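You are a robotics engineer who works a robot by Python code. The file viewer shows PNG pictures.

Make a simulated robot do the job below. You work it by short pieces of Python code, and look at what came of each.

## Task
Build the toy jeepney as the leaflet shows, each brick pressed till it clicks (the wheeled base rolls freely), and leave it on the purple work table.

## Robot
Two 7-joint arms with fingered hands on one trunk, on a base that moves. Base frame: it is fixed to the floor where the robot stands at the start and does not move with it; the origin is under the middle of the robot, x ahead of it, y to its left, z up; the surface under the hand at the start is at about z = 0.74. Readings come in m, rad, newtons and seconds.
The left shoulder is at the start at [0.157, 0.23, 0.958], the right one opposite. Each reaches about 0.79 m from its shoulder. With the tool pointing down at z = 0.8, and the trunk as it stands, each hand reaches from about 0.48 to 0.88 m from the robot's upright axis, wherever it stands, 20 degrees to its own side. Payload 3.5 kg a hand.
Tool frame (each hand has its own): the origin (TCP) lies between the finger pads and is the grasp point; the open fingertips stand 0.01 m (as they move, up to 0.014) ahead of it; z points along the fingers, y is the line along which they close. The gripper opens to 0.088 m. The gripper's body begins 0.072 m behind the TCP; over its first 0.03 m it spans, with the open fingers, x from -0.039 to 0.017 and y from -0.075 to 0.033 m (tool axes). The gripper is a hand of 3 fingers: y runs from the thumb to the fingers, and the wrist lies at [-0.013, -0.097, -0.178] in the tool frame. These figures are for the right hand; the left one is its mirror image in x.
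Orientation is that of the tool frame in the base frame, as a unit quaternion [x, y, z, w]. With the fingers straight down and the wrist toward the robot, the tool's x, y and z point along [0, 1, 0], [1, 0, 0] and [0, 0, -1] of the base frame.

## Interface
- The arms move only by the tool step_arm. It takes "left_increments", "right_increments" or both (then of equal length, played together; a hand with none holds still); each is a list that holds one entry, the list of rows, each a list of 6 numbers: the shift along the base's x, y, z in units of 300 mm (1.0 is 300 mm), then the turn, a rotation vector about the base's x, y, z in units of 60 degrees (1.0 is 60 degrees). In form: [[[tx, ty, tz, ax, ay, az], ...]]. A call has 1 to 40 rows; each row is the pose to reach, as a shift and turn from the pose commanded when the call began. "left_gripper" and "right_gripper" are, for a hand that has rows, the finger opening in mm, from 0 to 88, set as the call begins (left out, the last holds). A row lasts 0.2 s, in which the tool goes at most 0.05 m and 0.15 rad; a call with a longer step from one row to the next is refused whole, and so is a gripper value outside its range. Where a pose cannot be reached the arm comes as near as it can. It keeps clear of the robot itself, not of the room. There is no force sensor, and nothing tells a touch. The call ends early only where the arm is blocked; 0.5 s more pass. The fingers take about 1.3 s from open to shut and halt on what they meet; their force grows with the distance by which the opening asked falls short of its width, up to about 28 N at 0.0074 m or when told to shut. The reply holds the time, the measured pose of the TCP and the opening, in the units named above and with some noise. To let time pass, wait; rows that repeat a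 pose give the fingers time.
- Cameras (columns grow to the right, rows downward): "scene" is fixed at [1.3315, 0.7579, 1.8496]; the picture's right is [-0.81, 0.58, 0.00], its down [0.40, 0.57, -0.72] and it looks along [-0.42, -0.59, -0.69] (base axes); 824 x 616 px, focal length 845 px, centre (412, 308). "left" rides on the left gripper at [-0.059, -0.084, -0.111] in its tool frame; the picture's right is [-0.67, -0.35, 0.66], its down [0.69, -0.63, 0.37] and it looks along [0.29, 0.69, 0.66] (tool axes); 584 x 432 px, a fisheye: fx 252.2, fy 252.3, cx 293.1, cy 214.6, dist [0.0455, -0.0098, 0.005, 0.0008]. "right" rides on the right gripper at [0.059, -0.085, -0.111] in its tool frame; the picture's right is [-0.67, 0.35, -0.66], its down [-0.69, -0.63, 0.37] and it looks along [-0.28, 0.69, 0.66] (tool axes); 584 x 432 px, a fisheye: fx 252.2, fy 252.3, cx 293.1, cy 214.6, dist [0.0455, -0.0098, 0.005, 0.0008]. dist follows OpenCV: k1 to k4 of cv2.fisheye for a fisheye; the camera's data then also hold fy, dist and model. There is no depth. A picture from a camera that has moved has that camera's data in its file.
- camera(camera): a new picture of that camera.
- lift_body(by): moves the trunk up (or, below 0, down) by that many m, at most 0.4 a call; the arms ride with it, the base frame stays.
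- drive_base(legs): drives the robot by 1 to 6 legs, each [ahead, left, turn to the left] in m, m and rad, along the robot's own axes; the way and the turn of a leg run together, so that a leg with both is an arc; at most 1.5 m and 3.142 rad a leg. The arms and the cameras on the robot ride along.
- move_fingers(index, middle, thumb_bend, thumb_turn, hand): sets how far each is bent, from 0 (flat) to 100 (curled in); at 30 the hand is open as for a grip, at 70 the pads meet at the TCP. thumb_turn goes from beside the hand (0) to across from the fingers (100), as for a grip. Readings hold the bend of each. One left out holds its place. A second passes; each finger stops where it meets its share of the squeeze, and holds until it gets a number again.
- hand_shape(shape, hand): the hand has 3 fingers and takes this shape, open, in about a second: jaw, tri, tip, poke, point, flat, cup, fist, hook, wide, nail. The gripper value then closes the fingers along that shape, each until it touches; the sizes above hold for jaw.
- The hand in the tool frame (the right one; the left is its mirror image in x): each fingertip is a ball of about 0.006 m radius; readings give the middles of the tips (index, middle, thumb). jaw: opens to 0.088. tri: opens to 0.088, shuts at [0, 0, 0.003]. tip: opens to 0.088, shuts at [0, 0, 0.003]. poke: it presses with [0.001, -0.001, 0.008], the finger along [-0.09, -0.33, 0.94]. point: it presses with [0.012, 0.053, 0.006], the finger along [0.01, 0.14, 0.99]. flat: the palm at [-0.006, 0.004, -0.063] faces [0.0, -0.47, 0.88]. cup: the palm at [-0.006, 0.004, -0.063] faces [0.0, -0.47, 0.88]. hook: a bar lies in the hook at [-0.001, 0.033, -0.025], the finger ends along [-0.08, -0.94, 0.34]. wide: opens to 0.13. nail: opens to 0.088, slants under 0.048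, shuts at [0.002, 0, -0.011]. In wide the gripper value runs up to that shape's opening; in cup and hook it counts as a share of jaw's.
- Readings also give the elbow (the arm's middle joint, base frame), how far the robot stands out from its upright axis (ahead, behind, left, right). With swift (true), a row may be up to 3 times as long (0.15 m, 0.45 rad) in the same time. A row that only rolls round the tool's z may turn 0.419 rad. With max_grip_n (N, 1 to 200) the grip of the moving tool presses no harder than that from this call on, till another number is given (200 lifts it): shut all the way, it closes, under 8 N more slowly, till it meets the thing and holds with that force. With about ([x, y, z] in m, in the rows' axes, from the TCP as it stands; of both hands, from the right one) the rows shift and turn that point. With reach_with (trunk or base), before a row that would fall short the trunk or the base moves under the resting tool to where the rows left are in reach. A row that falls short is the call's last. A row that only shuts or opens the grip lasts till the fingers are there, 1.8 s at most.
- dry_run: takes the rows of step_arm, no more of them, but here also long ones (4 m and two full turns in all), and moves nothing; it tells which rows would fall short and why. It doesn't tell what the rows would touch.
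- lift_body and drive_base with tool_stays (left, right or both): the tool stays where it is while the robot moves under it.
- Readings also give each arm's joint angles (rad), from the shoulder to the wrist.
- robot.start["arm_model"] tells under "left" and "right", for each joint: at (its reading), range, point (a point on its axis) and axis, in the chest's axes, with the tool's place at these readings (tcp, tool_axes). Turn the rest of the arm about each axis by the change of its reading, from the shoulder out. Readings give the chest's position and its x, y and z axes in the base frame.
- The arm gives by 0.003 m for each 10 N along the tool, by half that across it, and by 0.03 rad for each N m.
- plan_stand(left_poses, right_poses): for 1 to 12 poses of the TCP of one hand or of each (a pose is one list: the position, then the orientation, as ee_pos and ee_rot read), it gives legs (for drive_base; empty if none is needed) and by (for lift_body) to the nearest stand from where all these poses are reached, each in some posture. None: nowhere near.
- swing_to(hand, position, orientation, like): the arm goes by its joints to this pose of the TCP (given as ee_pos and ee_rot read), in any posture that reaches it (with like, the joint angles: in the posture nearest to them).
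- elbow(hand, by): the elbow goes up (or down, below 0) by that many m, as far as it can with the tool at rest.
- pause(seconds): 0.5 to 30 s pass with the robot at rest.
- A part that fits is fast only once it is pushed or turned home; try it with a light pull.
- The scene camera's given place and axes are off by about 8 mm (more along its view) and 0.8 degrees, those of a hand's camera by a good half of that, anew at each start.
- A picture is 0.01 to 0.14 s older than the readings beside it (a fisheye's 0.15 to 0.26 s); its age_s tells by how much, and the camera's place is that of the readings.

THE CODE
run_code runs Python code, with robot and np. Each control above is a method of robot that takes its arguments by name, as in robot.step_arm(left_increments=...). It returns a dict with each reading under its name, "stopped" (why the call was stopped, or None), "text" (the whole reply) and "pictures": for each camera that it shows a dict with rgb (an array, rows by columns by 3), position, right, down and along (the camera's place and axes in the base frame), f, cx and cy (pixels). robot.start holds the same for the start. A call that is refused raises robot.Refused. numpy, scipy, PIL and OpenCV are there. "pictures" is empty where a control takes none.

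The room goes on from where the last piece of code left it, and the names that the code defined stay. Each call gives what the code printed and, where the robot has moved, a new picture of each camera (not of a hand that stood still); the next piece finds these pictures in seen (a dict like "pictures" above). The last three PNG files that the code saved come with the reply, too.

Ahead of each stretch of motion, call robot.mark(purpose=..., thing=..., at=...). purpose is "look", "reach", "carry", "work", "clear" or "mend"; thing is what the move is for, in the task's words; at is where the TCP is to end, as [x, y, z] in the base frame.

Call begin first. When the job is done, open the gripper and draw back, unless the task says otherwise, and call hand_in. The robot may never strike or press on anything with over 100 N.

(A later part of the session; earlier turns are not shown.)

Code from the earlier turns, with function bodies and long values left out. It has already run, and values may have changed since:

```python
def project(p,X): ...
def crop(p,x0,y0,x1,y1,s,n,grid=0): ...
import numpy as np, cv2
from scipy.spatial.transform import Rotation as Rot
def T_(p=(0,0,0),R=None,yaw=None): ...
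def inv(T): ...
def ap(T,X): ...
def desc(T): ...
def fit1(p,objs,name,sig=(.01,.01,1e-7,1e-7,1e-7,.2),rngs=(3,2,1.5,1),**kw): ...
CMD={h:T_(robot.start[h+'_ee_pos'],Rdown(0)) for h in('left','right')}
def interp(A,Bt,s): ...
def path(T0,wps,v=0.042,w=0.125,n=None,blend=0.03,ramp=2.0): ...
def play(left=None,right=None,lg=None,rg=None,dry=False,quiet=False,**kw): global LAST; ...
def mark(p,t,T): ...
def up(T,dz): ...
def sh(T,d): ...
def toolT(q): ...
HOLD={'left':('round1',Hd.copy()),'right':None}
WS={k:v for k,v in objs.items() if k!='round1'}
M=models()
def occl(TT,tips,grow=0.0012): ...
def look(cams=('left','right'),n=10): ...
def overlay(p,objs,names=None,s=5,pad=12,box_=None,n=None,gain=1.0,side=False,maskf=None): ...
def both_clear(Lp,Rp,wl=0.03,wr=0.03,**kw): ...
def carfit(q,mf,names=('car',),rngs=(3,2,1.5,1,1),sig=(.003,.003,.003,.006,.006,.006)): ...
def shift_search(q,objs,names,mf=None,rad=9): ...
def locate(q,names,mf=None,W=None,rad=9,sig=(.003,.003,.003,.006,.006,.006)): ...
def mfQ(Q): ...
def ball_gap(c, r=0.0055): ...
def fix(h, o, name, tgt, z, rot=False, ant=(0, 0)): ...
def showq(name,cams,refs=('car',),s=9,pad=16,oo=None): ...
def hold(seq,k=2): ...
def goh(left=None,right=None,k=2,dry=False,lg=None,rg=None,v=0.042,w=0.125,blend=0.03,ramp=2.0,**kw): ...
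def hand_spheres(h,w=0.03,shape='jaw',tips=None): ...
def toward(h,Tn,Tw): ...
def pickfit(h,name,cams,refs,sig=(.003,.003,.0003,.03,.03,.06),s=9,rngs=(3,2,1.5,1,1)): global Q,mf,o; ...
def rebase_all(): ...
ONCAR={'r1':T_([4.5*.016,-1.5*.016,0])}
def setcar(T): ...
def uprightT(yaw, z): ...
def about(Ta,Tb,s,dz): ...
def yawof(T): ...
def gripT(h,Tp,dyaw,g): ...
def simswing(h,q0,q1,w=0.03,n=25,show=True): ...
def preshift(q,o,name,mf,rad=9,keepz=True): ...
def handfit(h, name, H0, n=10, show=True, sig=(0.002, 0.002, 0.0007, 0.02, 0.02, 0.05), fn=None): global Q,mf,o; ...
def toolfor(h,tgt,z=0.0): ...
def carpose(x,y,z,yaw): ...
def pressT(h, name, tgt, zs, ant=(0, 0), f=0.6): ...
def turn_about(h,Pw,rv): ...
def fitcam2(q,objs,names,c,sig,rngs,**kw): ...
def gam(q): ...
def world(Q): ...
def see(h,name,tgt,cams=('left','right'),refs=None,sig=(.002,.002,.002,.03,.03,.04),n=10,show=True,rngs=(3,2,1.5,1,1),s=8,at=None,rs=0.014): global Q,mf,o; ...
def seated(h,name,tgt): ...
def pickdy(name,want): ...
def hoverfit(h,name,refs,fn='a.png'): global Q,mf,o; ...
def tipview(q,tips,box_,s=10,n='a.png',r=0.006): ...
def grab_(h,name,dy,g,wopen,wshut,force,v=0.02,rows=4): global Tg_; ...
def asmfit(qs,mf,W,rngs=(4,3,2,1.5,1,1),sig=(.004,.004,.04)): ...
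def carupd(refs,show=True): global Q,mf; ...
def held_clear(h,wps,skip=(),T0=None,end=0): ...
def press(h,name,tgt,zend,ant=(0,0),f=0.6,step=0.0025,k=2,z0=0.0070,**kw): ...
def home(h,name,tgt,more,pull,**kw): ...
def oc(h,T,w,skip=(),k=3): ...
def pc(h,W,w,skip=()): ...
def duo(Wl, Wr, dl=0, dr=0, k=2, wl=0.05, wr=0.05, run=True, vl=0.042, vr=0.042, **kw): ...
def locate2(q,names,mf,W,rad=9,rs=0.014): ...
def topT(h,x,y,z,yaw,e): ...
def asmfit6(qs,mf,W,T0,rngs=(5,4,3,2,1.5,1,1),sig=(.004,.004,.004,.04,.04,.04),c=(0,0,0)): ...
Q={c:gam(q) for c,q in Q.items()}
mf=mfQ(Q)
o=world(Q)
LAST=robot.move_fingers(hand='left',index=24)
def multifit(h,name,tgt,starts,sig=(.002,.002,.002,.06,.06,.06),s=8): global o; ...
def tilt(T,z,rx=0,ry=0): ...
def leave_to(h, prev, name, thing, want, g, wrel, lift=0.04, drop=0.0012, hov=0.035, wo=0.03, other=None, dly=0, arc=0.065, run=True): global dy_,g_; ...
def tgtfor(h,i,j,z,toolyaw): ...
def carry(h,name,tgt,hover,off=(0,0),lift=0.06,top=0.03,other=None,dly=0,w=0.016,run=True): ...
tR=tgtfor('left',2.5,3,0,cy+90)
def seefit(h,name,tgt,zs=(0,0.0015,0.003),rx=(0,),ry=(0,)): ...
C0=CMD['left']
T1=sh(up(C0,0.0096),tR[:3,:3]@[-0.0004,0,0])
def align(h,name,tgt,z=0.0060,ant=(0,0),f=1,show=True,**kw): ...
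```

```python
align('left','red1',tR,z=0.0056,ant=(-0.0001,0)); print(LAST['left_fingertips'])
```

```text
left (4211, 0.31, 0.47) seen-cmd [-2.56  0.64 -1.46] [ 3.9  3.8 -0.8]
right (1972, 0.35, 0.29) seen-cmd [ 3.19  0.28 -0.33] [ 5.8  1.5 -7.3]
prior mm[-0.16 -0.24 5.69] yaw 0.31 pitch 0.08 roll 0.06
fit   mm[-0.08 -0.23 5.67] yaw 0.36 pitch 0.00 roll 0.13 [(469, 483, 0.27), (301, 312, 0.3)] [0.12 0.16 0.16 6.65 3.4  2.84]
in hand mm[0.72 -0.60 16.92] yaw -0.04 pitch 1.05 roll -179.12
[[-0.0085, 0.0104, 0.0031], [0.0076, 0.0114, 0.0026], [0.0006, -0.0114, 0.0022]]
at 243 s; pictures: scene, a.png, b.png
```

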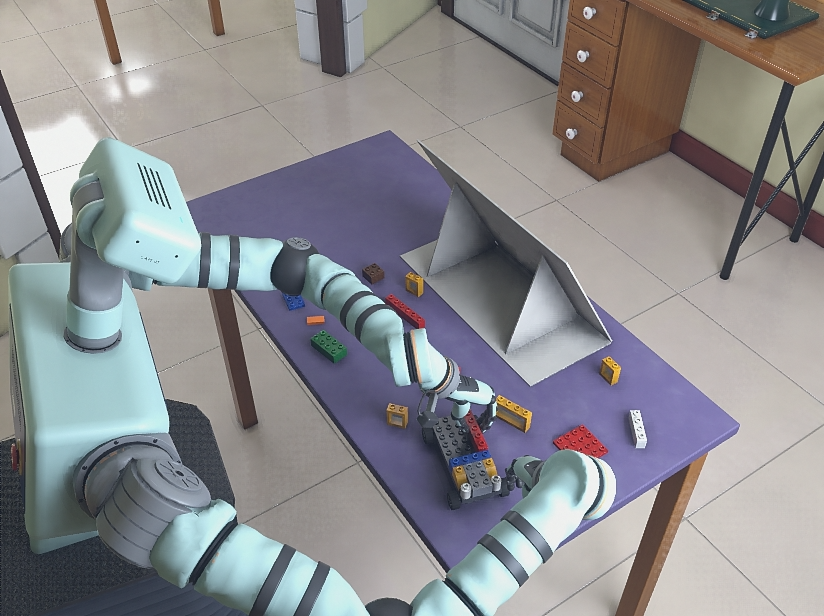

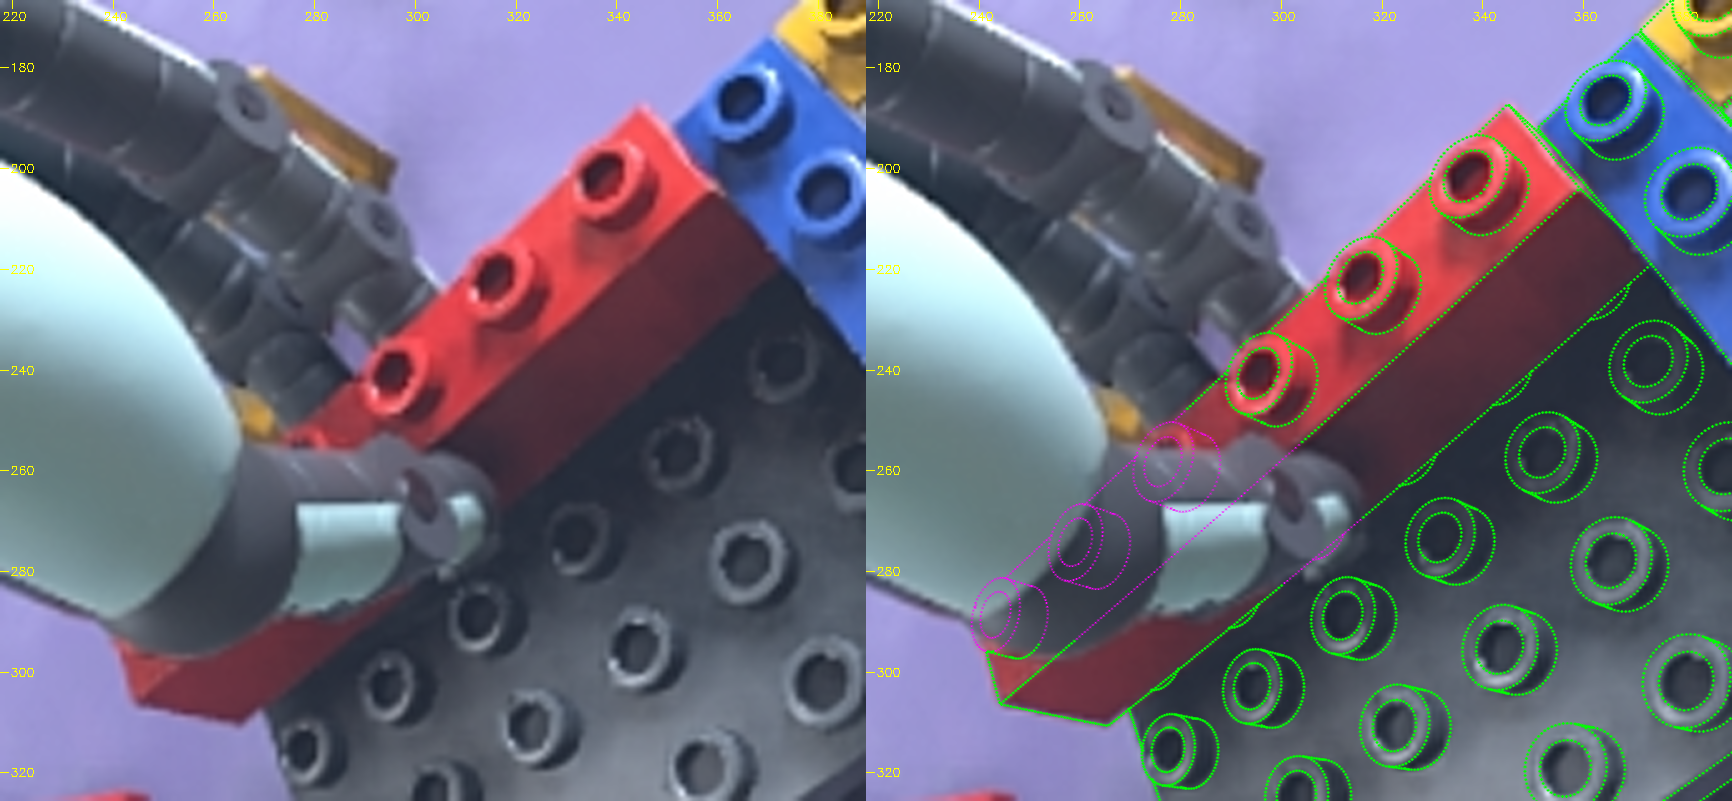

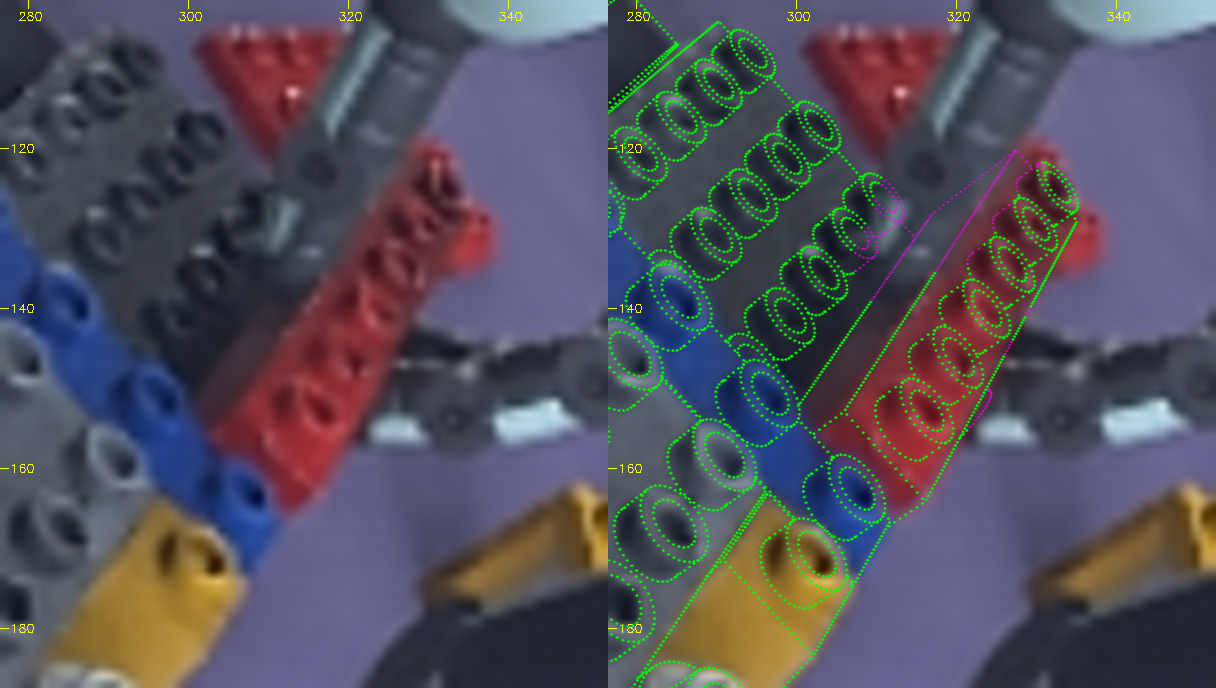

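```python
def push(h,name,tgt,zs,ant=(0,0),f=1,k=2,**kw):
    return play(**{h:hold(pressT(h,name,tgt,zs,ant,f),k)},**kw)
mark('work','red 1x6 brick',toolfor('left',tR))
r=push('left','red1',tR,[0.005,0.0035,0.0015,-0.001,-0.0035,-0.006],ant=(-0.0001,0))
seefit('left','red1',tR,zs=(0,0.002,0.004),rx=(-3,0,3))
```

```text
t=244.8 stopped: None
  left [0.7601, 0.1463, 0.7869] err mm [-1.2  3.5  4.8] rot mrad [ 3.  3. -2.] w 0.011 tips [[-8.5, 10.4, 3.1], [7.6, 9.8, 2.9], [0.6, -11.4, 2.2]]
left (4334, 0.31, 0.47) seen-cmd [-3.04  0.21  3.33] [ 3.7  4.6 -4.9]
right (1941, 0.32, 0.31) seen-cmd [ 3.41 -0.99 -0.44] [ 6.2  3.9 -8.3]
prior mm[0.00 0.00 2.00] yaw 0.00 pitch 0.00 roll 0.00
fit   mm[-0.07 0.13 1.85] yaw -0.22 pitch 0.25 roll 0.44 [(300, 470, 0.5), (286, 313, 0.49)] [ 0.16  0.28  0.21 12.89  5.13  4.1 ]
fit   mm[0.08 -0.39 0.03] yaw 0.17 pitch -0.52 roll -0.30 0.72 [(413, 429, 0.25), (279, 296, 0.32)]
in hand mm[0.31 -0.52 15.68] yaw -0.44 pitch 1.54 roll -179.39
at 245 s; pictures: scene, left, a.png, b.png
```

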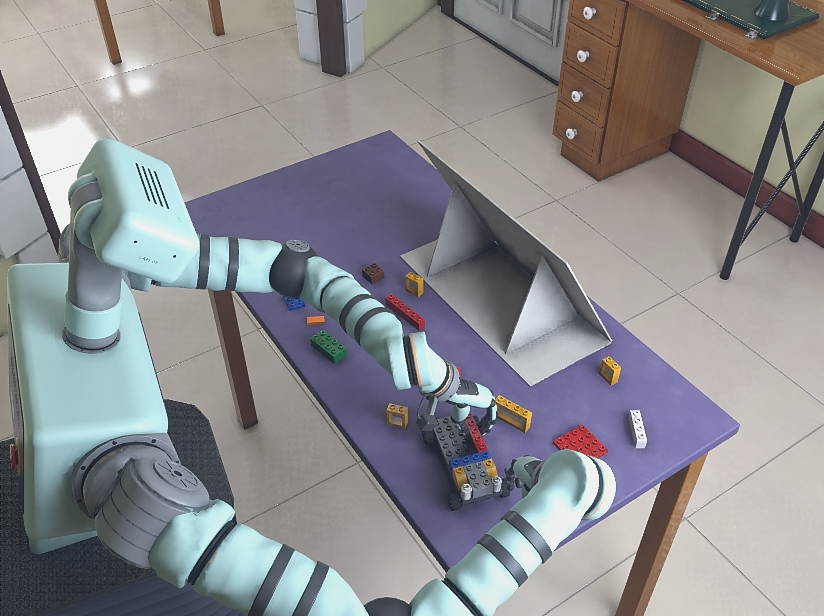

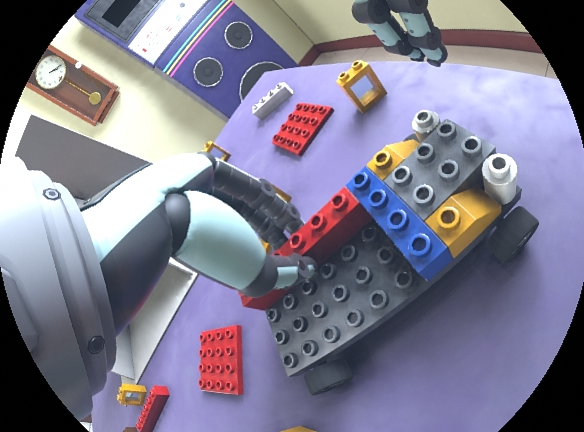

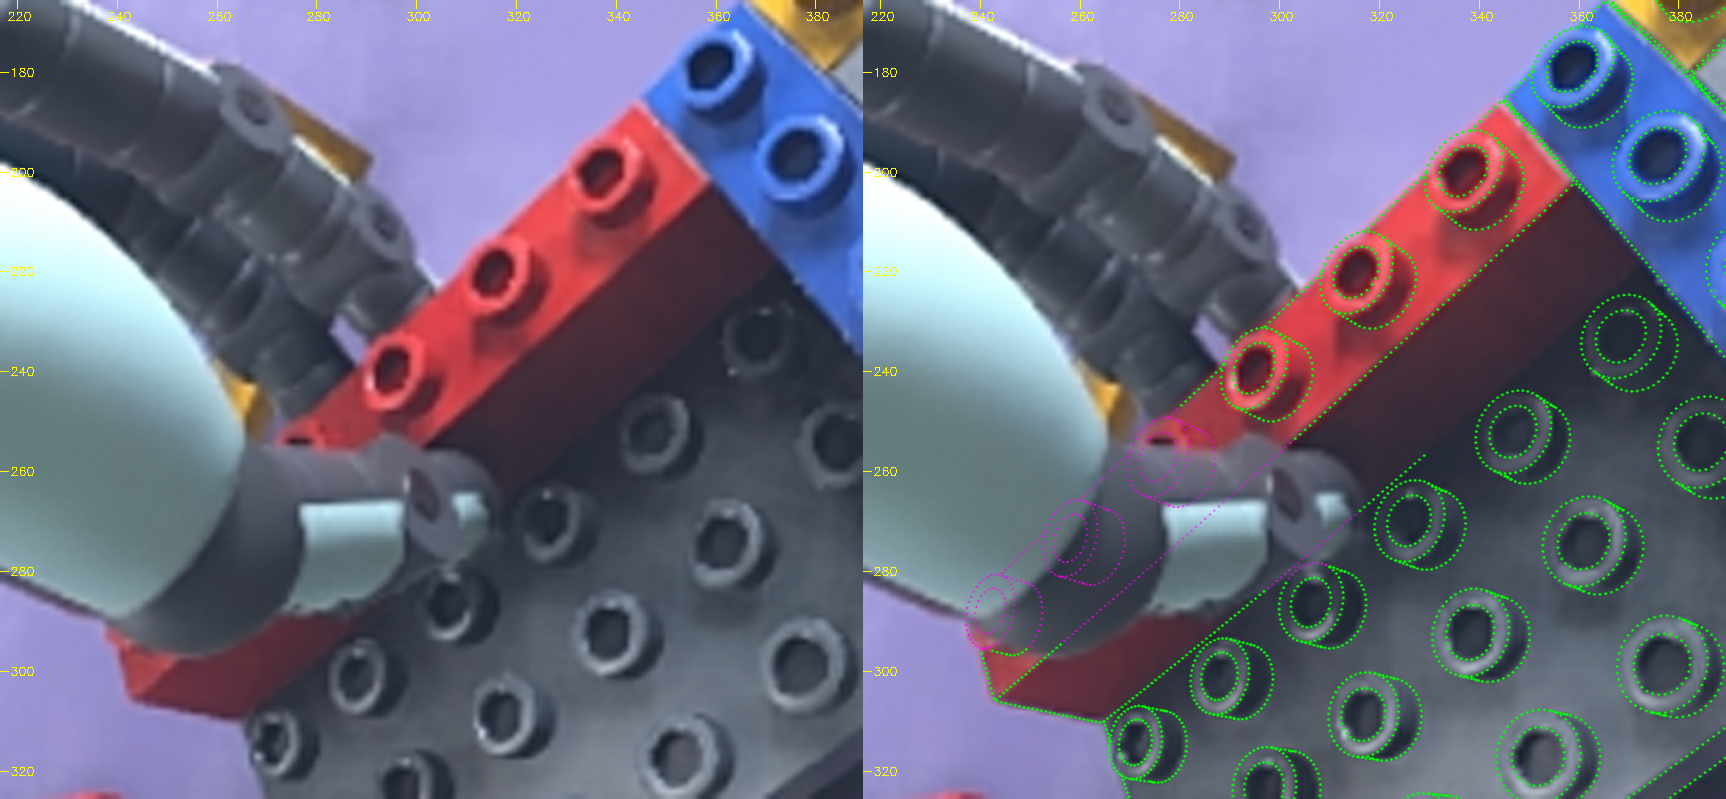

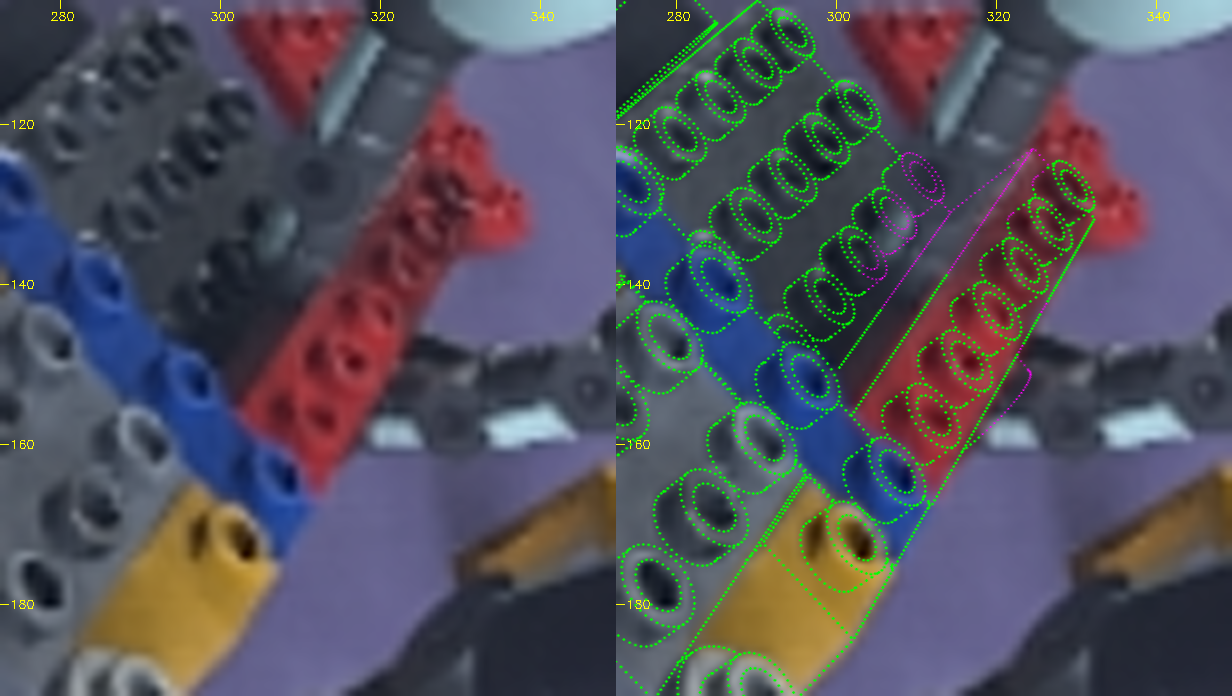

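```python
def home(h,name,tgt,more,pull,lean=1.5,**kw):
    C0=CMD[h]; P=o[name][1]; rv=Rot.from_matrix(tgt[:3,:3]@P[:3,:3].T).as_rotvec(); rv[2]=0
    B=up(turn_about(h,P[:3,3],rv*lean),-more); n=int(np.ceil(more/0.002)); E=up(C0,pull-more)
    r=play(**{h:[interp(C0,B,(i+1)/n) for i in range(n)]+[B,B]},**kw)
    r=play(**{h:hold([interp(B,E,.55),E],2)},quiet=True)
    see(h,name,tgt,at=tgt,rs=0.02,rngs=(2,1.5,1,1))
home('left','red1',tR,0.0048,0.0120)
```

```text
t=246.2 stopped: None
  left [0.7595, 0.1452, 0.7867] err mm [-1.6  2.5  9.5] rot mrad [ 2.  2. -2.] w 0.0116 tips [[-5.2, 11.0, 3.6], [6.3, 11.4, 3.0], [0.9, -11.5, 1.8]]
left (4302, 0.35, 0.47) seen-cmd [-2.59  0.6  -2.55] [ 10.3  -3.6 -15.8]
right (1968, 0.34, 0.31) seen-cmd [3.88 0.06 1.08] [ 19.2  -0.8 -11.7]
prior mm[0.00 0.00 0.00] yaw 0.00 pitch 0.00 roll 0.00
fit   mm[0.33 -0.31 0.18] yaw 0.27 pitch -0.70 roll -0.36 [(447, 463, 0.27), (292, 302, 0.3)] [0.12 0.2  0.16 8.23 3.88 3.26]
in hand mm[1.25 -0.23 16.85] yaw -1.16 pitch 2.24 roll -179.79
at 248 s; pictures: scene, a.png, b.png
```

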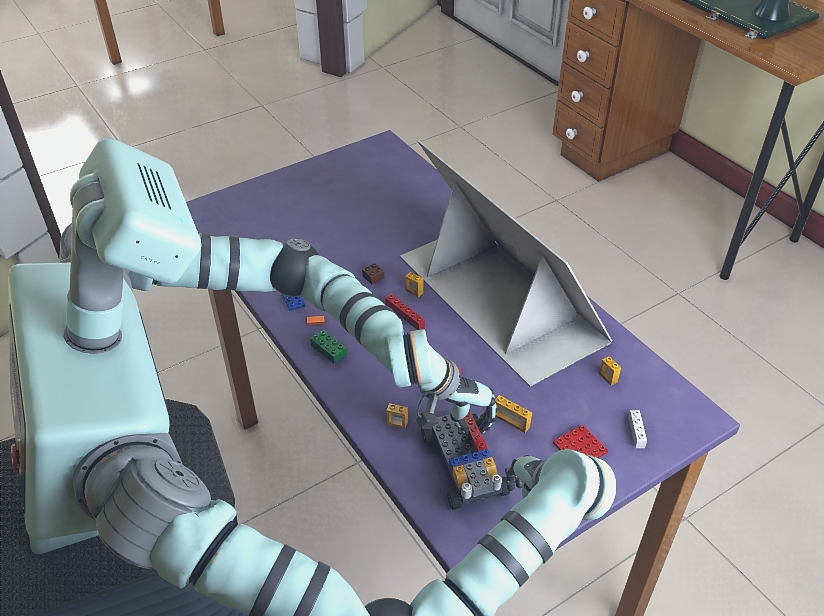

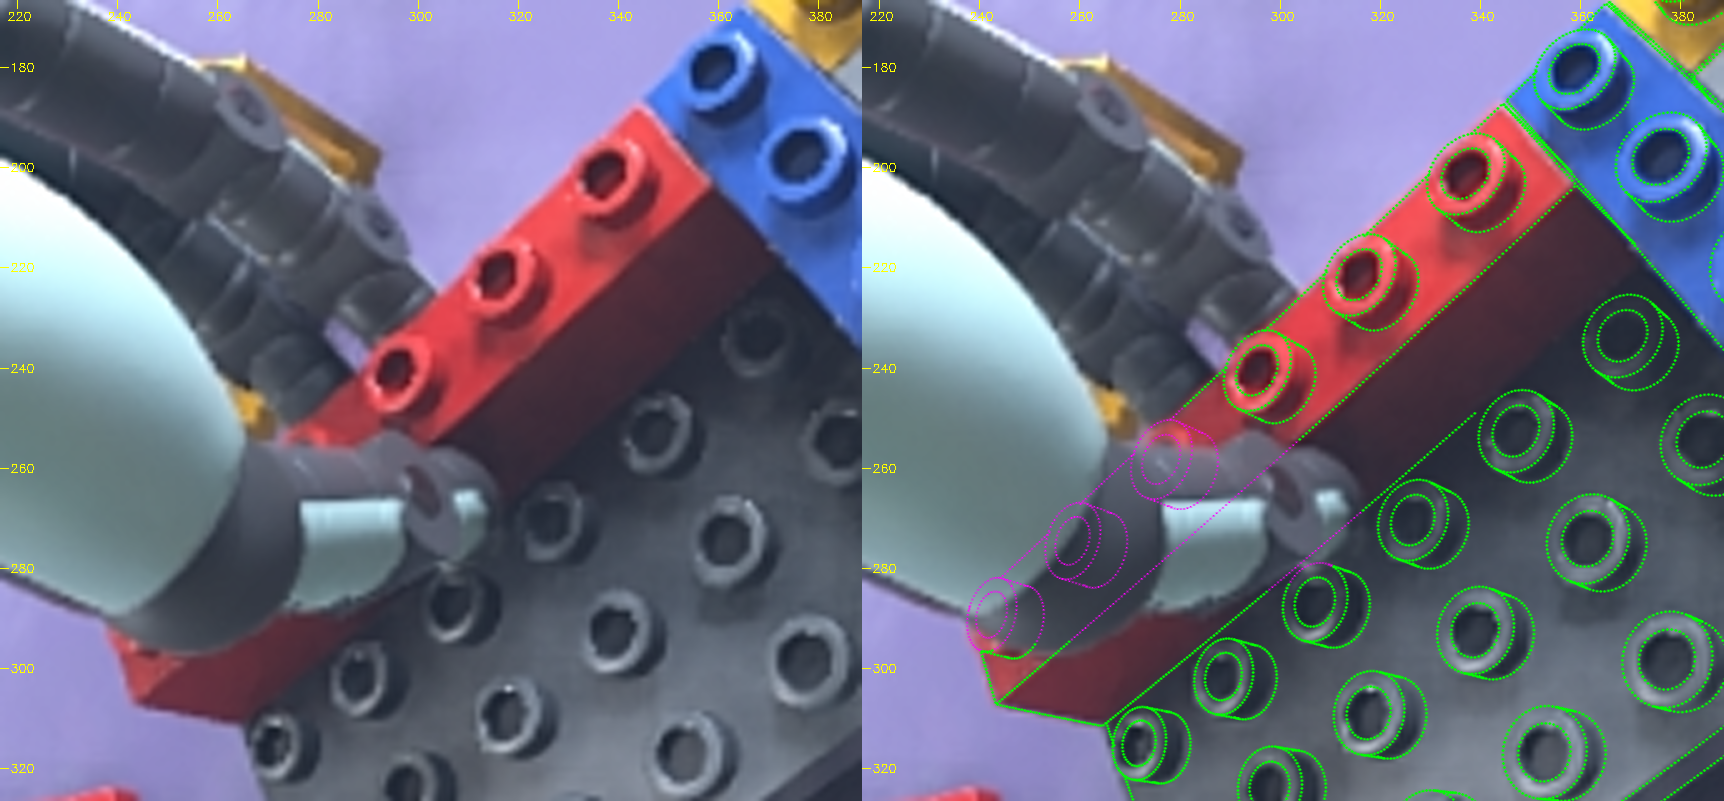

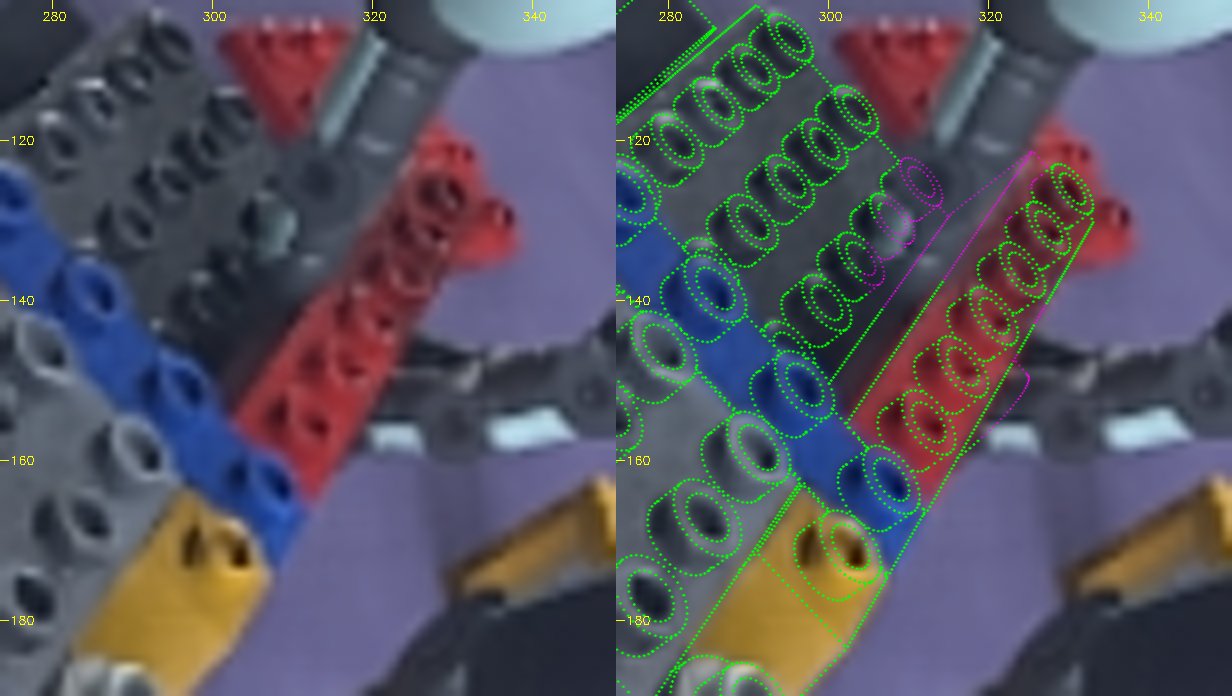

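```python
def seatcheck(name,tgt=None,qs=None,quiet=False):
    tgt=WS[name][1] if tgt is None else tgt; qs=list(Q.values()) if qs is None else qs; best=None
    for z in(0,0.0008):
        oo=world(Q); oo[name]=(WS[name][0],up(tgt,z)); b,st=fit1(qs,oo,name,sig=(.00008,.00008,.001,.02,.02,.001),rngs=(1.5,1,1,1),maskf=mf); sc=sum(shift_search(q,oo,[name],mf,0)[3] for q in qs)
        if best is None or sc>best[0]: best=(sc,oo[name][1],st,b)
    d=M[WS[name][0]]['dim']; X=np.array([[x*d[0]/2,y*d[1]/2,0] for x in(-1,1) for y in(-1,1)]); Wc=ap(best[1],X); c=ap(inv(WS['car'][1]),Wc); z=ap(inv(tgt),Wc)[:,2]*1000
    k=np.lexsort((c[:,1].round(2),c[:,0].round(2))); print(name,'gap mm (rear-near, rear-far, front-near, front-far)',z[k].round(2),best[2],'sd',round(best[3]['sd'][2]*1000,2)); return z[k]
for qs in([Q['left']],[Q['right']],None): seatcheck('red1',tR,qs)
for n in ONCAR: seatcheck(n)
```

```text
red1 gap mm (rear-near, rear-far, front-near, front-far) [0.78 0.87 0.2  0.29] [(463, 480, 0.29)] sd 0.18
red1 gap mm (rear-near, rear-far, front-near, front-far) [0.16 0.18 0.38 0.39] [(290, 304, 0.26)] sd 0.23
red1 gap mm (rear-near, rear-far, front-near, front-far) [0.65 0.68 0.14 0.17] [(463, 480, 0.3), (292, 303, 0.29)] sd 0.14
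r1 gap mm (rear-near, rear-far, front-near, front-far) [-0.01 -0.03  0.02 -0.01] [(199, 206, 0.2), (130, 130, 0.24)] sd 0.14
round2 gap mm (rear-near, rear-far, front-near, front-far) [0.11 0.   0.2  0.1 ] [(134, 135, 0.29), (111, 112, 0.27)] sd 0.16
slope2 gap mm (rear-near, rear-far, front-near, front-far) [0.02 0.02 0.16 0.16] [(313, 316, 0.22), (100, 104, 0.22)] sd 0.17
slope1 gap mm (rear-near, rear-far, front-near, front-far) [0.09 0.2  0.45 0.56] [(173, 175, 0.37), (89, 93, 0.29)] sd 0.17
grey gap mm (rear-near, rear-far, front-near, front-far) [ 0.05 -0.04 -0.18 -0.27] [(702, 703, 0.3), (455, 466, 0.31)] sd 0.08
blue gap mm (rear-near, rear-far, front-near, front-far) [-0.02  0.11 -0.05  0.08] [(587, 597, 0.26), (234, 239, 0.31)] sd 0.11
at 248 s; pictures: none, as the robot has not moved
```

```python
seated('left','red1',tR)
leave_to('left','red1','red2','red 1x6 brick',186,(0,0,0.0175),30)
hoverfit('left','red2',('green','roofA','winB','tile'))
```

```text
mm[669.28 -168.71 756.02] yaw -84.31 pitch 0.00 roll 180.00 at grip [(13, 'winB'), (72, 'leaflet'), (91, 'brown')] way [('car', 7), ('winB', 26), ('blue', 38), ('scr', 44)]
hand gap 99
every row is in reach
t=253.0 stopped: None
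  left [0.6676, -0.1659, 0.7919] err mm [-1.7  2.8  0.9] rot mrad [-3. -3. -0.] w 0.031 tips [[-7.1, 20.9, 2.8], [7.9, 21.2, 2.7], [-0.5, -22.1, 2.1]]
[1.281, 1.005, -0.942, 1.815, 1.281, -1.801, 1.92] tri
left (1139, 0.23, 0.53) seen-cmd [-1.22 -0.68 -0.18] [-2.1 -5.3 -0.7]
red2 moved mm[0.09 -0.00 0.00] yaw -0.02 pitch 0.00 roll 0.00 [(517, 530, 0.24)] [0.09 0.07 0.   0.   0.   2.3 ]
at 253 s; pictures: scene, left, a.png
```

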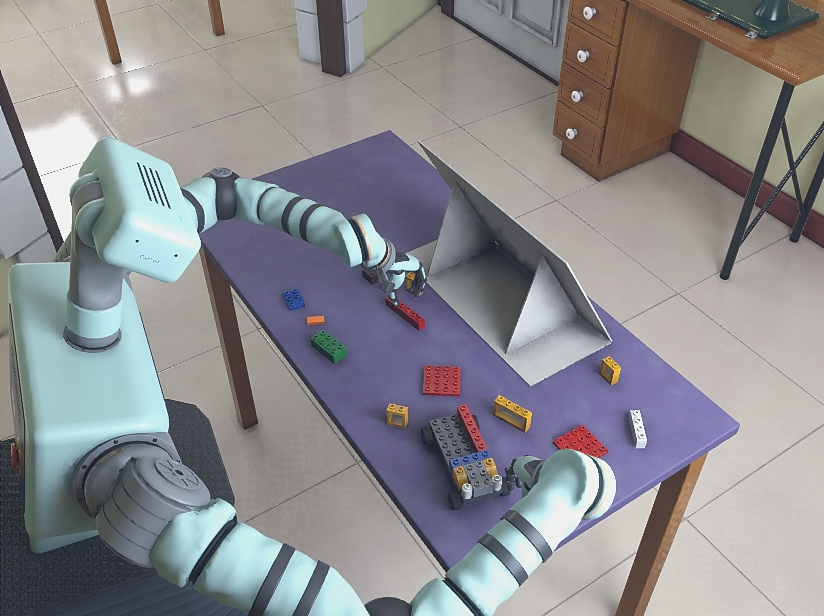

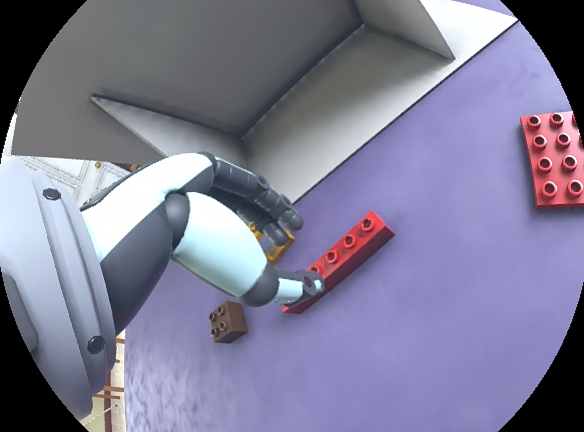

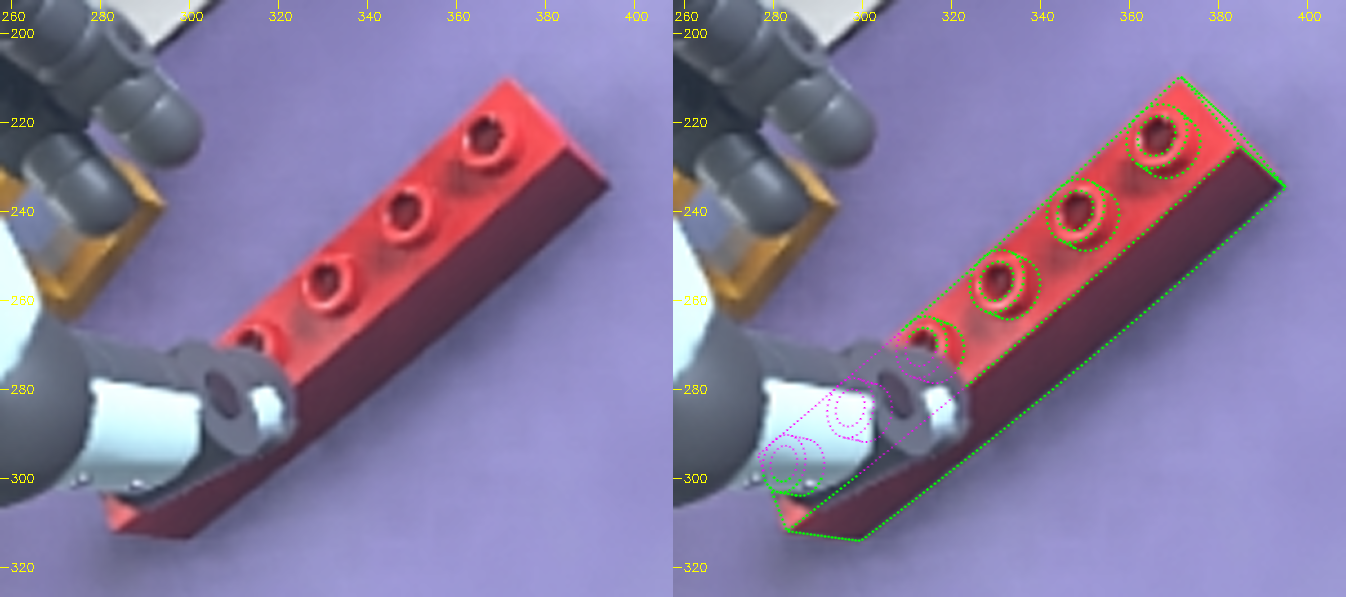

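```python
r=grab_('left','red2',dy_,(0,0,0.0175),None,6,24,v=0.016)
def carR(show=False): carupd({'right':[n for n in('roofA','white','winA','green','roofB','scr') if n not in ONCAR and not any(v and v[0]==n for v in HOLD.values())]},show=show)
carR(); cy=yawof(WS['car'][1]); tR=tgtfor('left',2.5,0,0,cy+90); print(oc('left',toolfor('left',tR),0.028))
if carry('left','red2',tR,0.0105,(-0.005,0)): see('left','red2',tR); seatcheck('red1'); seatcheck('red1',qs=[Q['left']])
```

```text
t=256.3 stopped: None
  left [0.6684, -0.1667, 0.7579] err mm [-2.1  1.4  1.7] rot mrad [-1. -1. -0.] w 0.0103 tips [[-5.5, 11.6, 2.8], [7.3, 9.3, 3.4], [-0.6, -12.0, 2.4]]
left red2 shift [-3.75  0.75] in hand mm[3.02 2.91 17.40] yaw -1.24 pitch 0.67 roll 179.84 [(327, 480, 0.53)] [ 0.24  0.37  0.38 11.52  6.57  6.46]
right (1056, 0.33, 0.22) seen-cmd [ 3.22  1.69 -0.36]
car moved mm[1.67 -0.65 0.00] yaw 1.65 pitch 0.00 roll 0.00 [0.08 0.07 1.12]
mm[793.35 166.44 769.66] yaw 72.20 pitch 0.00 roll 0.00
[(4, 'car'), (8, 'red1'), (32, 'blue')]
held [('blue', 5.4), ('car', 5.9), ('slope2', 21.4), ('grey', 21.4)] hand [('car', 15), ('red1', 16), ('winB', 17), ('blue', 39)]
hand gap 102
every row is in reach
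t=260.2 stopped: None
  left [0.8067, 0.1276, 0.799] err mm [-1.8  2.   1.4] rot mrad [ 4. -1. -3.] w 0.0104 tips [[-5.5, 11.6, 2.8], [7.3, 9.3, 3.4], [-1.0, -11.1, 1.6]]
[1.581, 0.295, -1.145, 1.555, 1.251, -1.894, 1.995]
left (2574, 0.33, 0.43) seen-cmd [-2.26  2.39 -0.87] [ 3.1 -3.8 -3.2]
right (2161, 0.38, 0.31) seen-cmd [ 3.15  1.42 -0.6 ] [ 6.1  4.6 -0.8]
prior mm[3.34 -2.84 9.61] yaw -0.18 pitch 0.23 roll 0.15
fit   mm[2.15 -1.98 9.67] yaw 0.21 pitch 0.09 roll 0.80 [(364, 490, 0.46), (303, 356, 0.4)] [0.12 0.23 0.16 9.92 3.97 3.74]
in hand mm[1.82 2.07 17.36] yaw -1.63 pitch 0.81 roll -179.52
red1 gap mm (rear-near, rear-far, front-near, front-far) [ 0.22  0.18 -0.06 -0.09] [(245, 264, 0.31), (349, 362, 0.32)] sd 0.17
red1 gap mm (rear-near, rear-far, front-near, front-far) [ 0.26  0.2  -0.05 -0.11] [(245, 265, 0.31)] sd 0.3
at 260 s; pictures: scene, left, a.png, b.png
```

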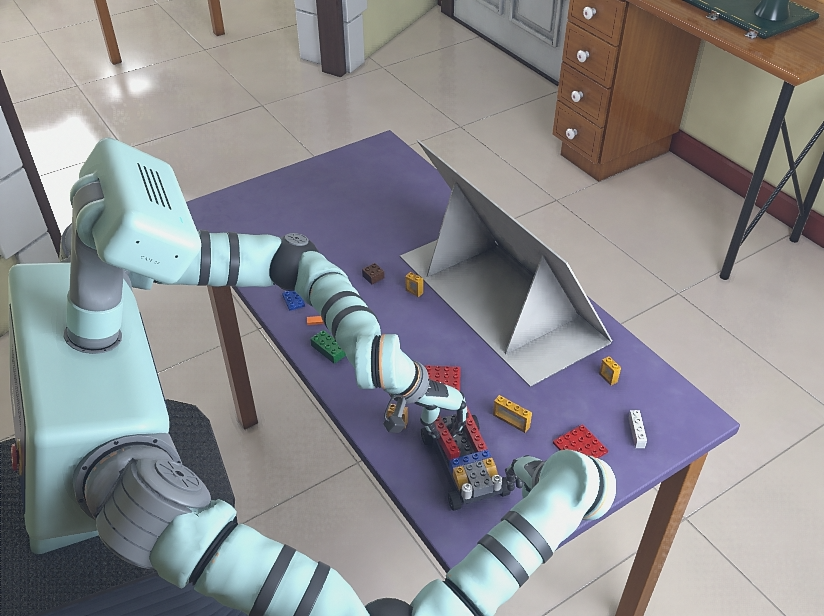

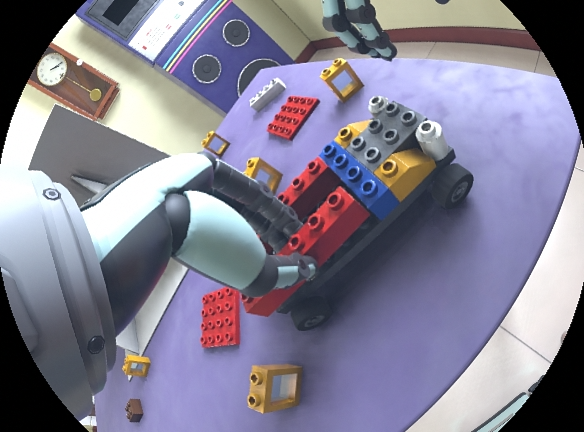

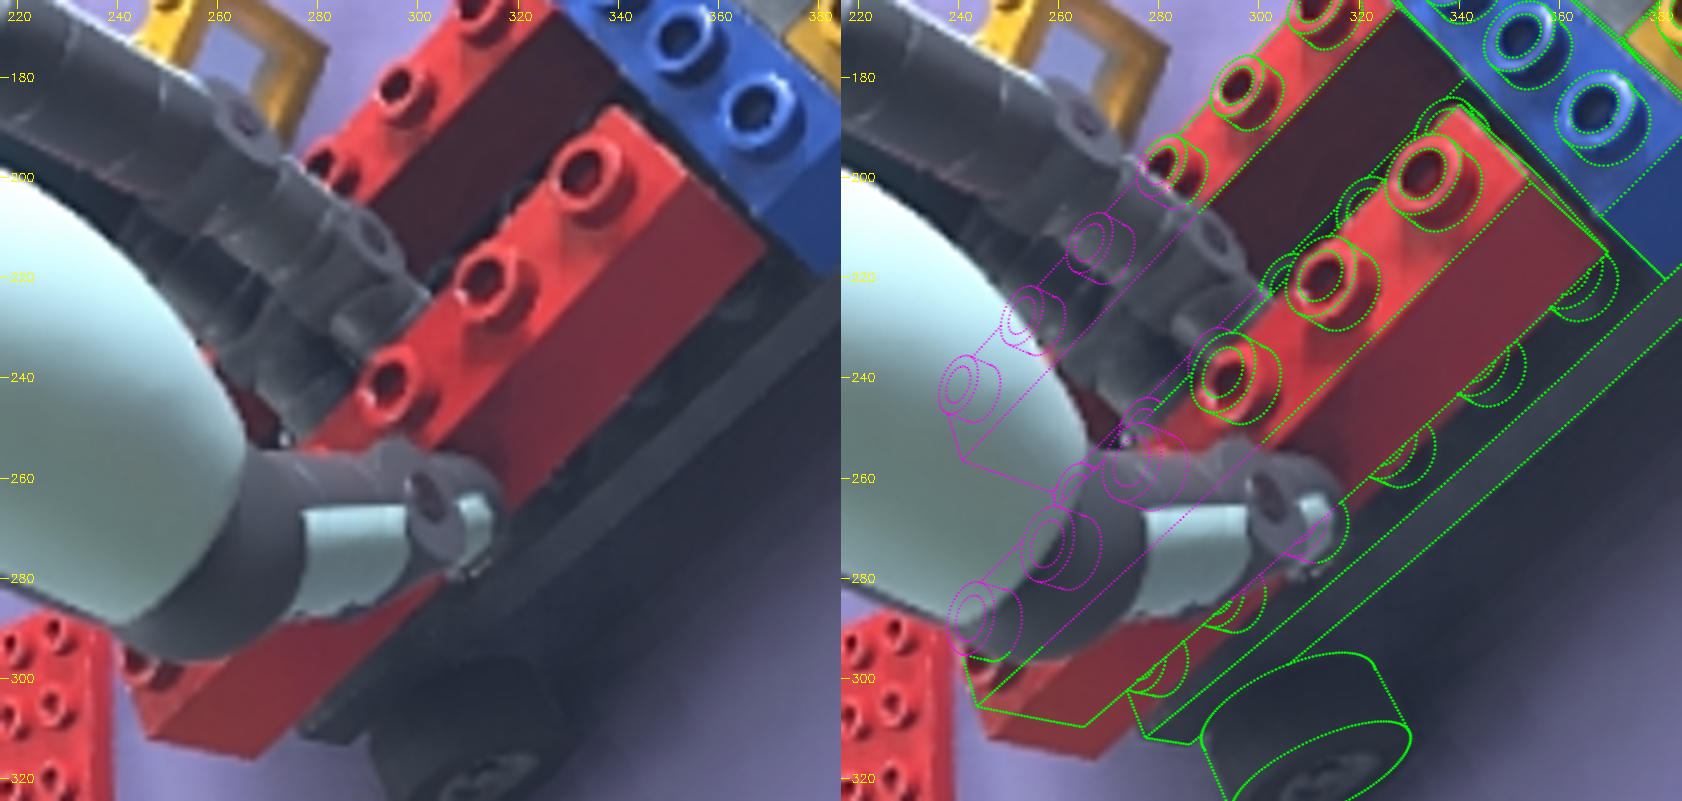

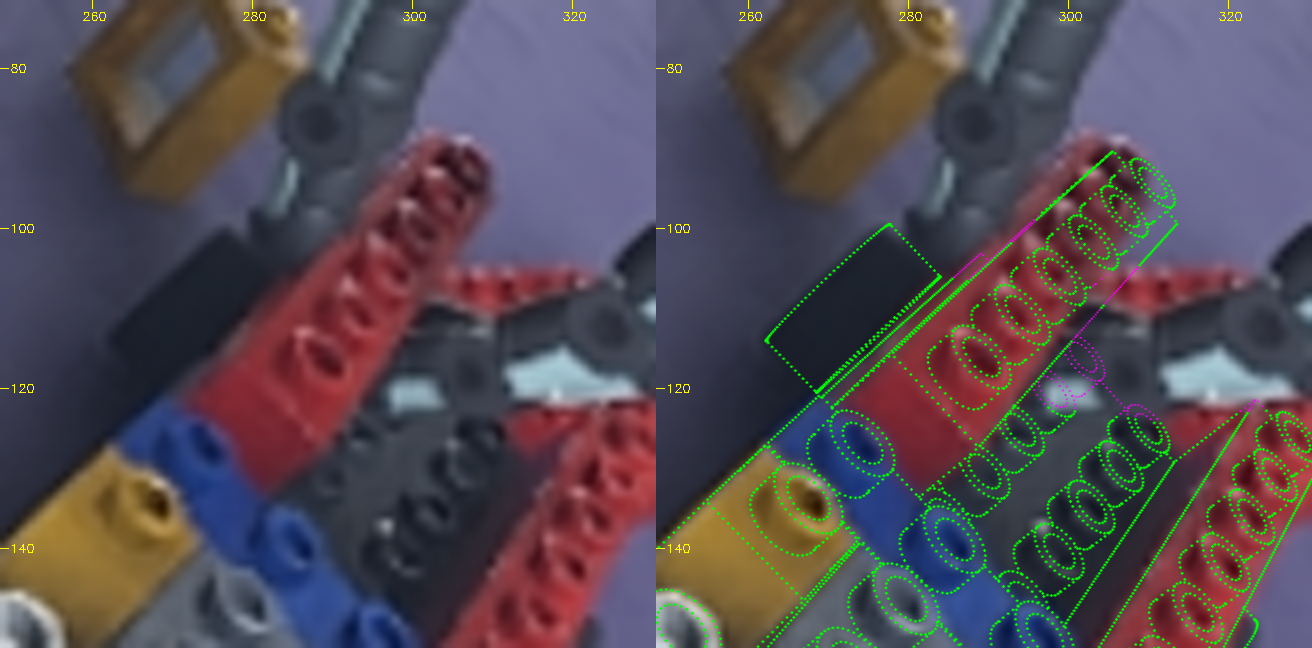

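```python
def handfit(h,name,H0,n=10,show=True,sig=(.002,.002,.0007,.02,.02,.05),fn=None,yaws=(0,-3,3,-6,6)):
    global Q,mf,o
    Q,mf=look((h,),n); q=Q[h]=gam(Q[h]); Tt=toolT(q); best=None
    for y in yaws:
        oo={name:(WS[name][0],Tt@H0@T_([0,0,0],yaw=y))}; s=preshift(q,oo,name,mf,rad=6)
        b,st=fit1([q],oo,name,sig=sig,rngs=(2.5,2,1.5,1,1),maskf=mf); sc=shift_search(q,oo,[name],mf,0)[3]
        if best is None or sc>best[0]+0.005: best=(sc,oo,st,b)
    sc,o,st,b=best; HOLD[h]=(name,inv(Tt)@o[name][1]); print(h,name,'in hand',desc(HOLD[h][1]),round(float(sc),2),st,(b['sd']*1000).round(2))
    if show:
        d=M[o[name][0]]['dim']; uv=project(q,ap(o[name][1],[[x*d[0]/2,y*d[1]/2,z*(d[2]+.004)] for x in(-1,1) for y in(-1,1) for z in(0,1)]))
        bx=np.r_[uv.min(0)-14,uv.max(0)+14]; overlay(q,o,[name],s=min(6,700/(bx[2]-bx[0]),600/(bx[3]-bx[1])),box_=bx,n=fn or 'c.png',maskf=mf,side=True)
handfit('left','red2',T_([0.0005,0,0.0175],HOLD['left'][1][:3,:3]),show=False)
see('left','red2',tR)
```

```text
left red2 in hand mm[1.34 -0.81 17.01] yaw -5.10 pitch 0.78 roll -178.68 0.49 [(511, 538, 0.39)] [0.12 0.23 0.27 7.   4.96 4.56]
left (2530, 0.34, 0.43) seen-cmd [-2.25  2.38 -0.84] [ 2.8 -3.9 -3.2]
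right (2113, 0.37, 0.31) seen-cmd [ 3.24  1.56 -0.42] [ 6.4  5.6 -0.6]
prior mm[1.75 0.93 10.08] yaw 3.68 pitch 0.08 roll 1.70
fit   mm[1.79 1.08 10.12] yaw 4.00 pitch -0.05 roll 1.76 [(536, 549, 0.24), (320, 334, 0.26)] [0.09 0.14 0.12 6.23 3.07 2.67]
in hand mm[1.37 -0.96 16.97] yaw -5.42 pitch 0.91 roll -178.63
at 260 s; pictures: a.png, b.png
```

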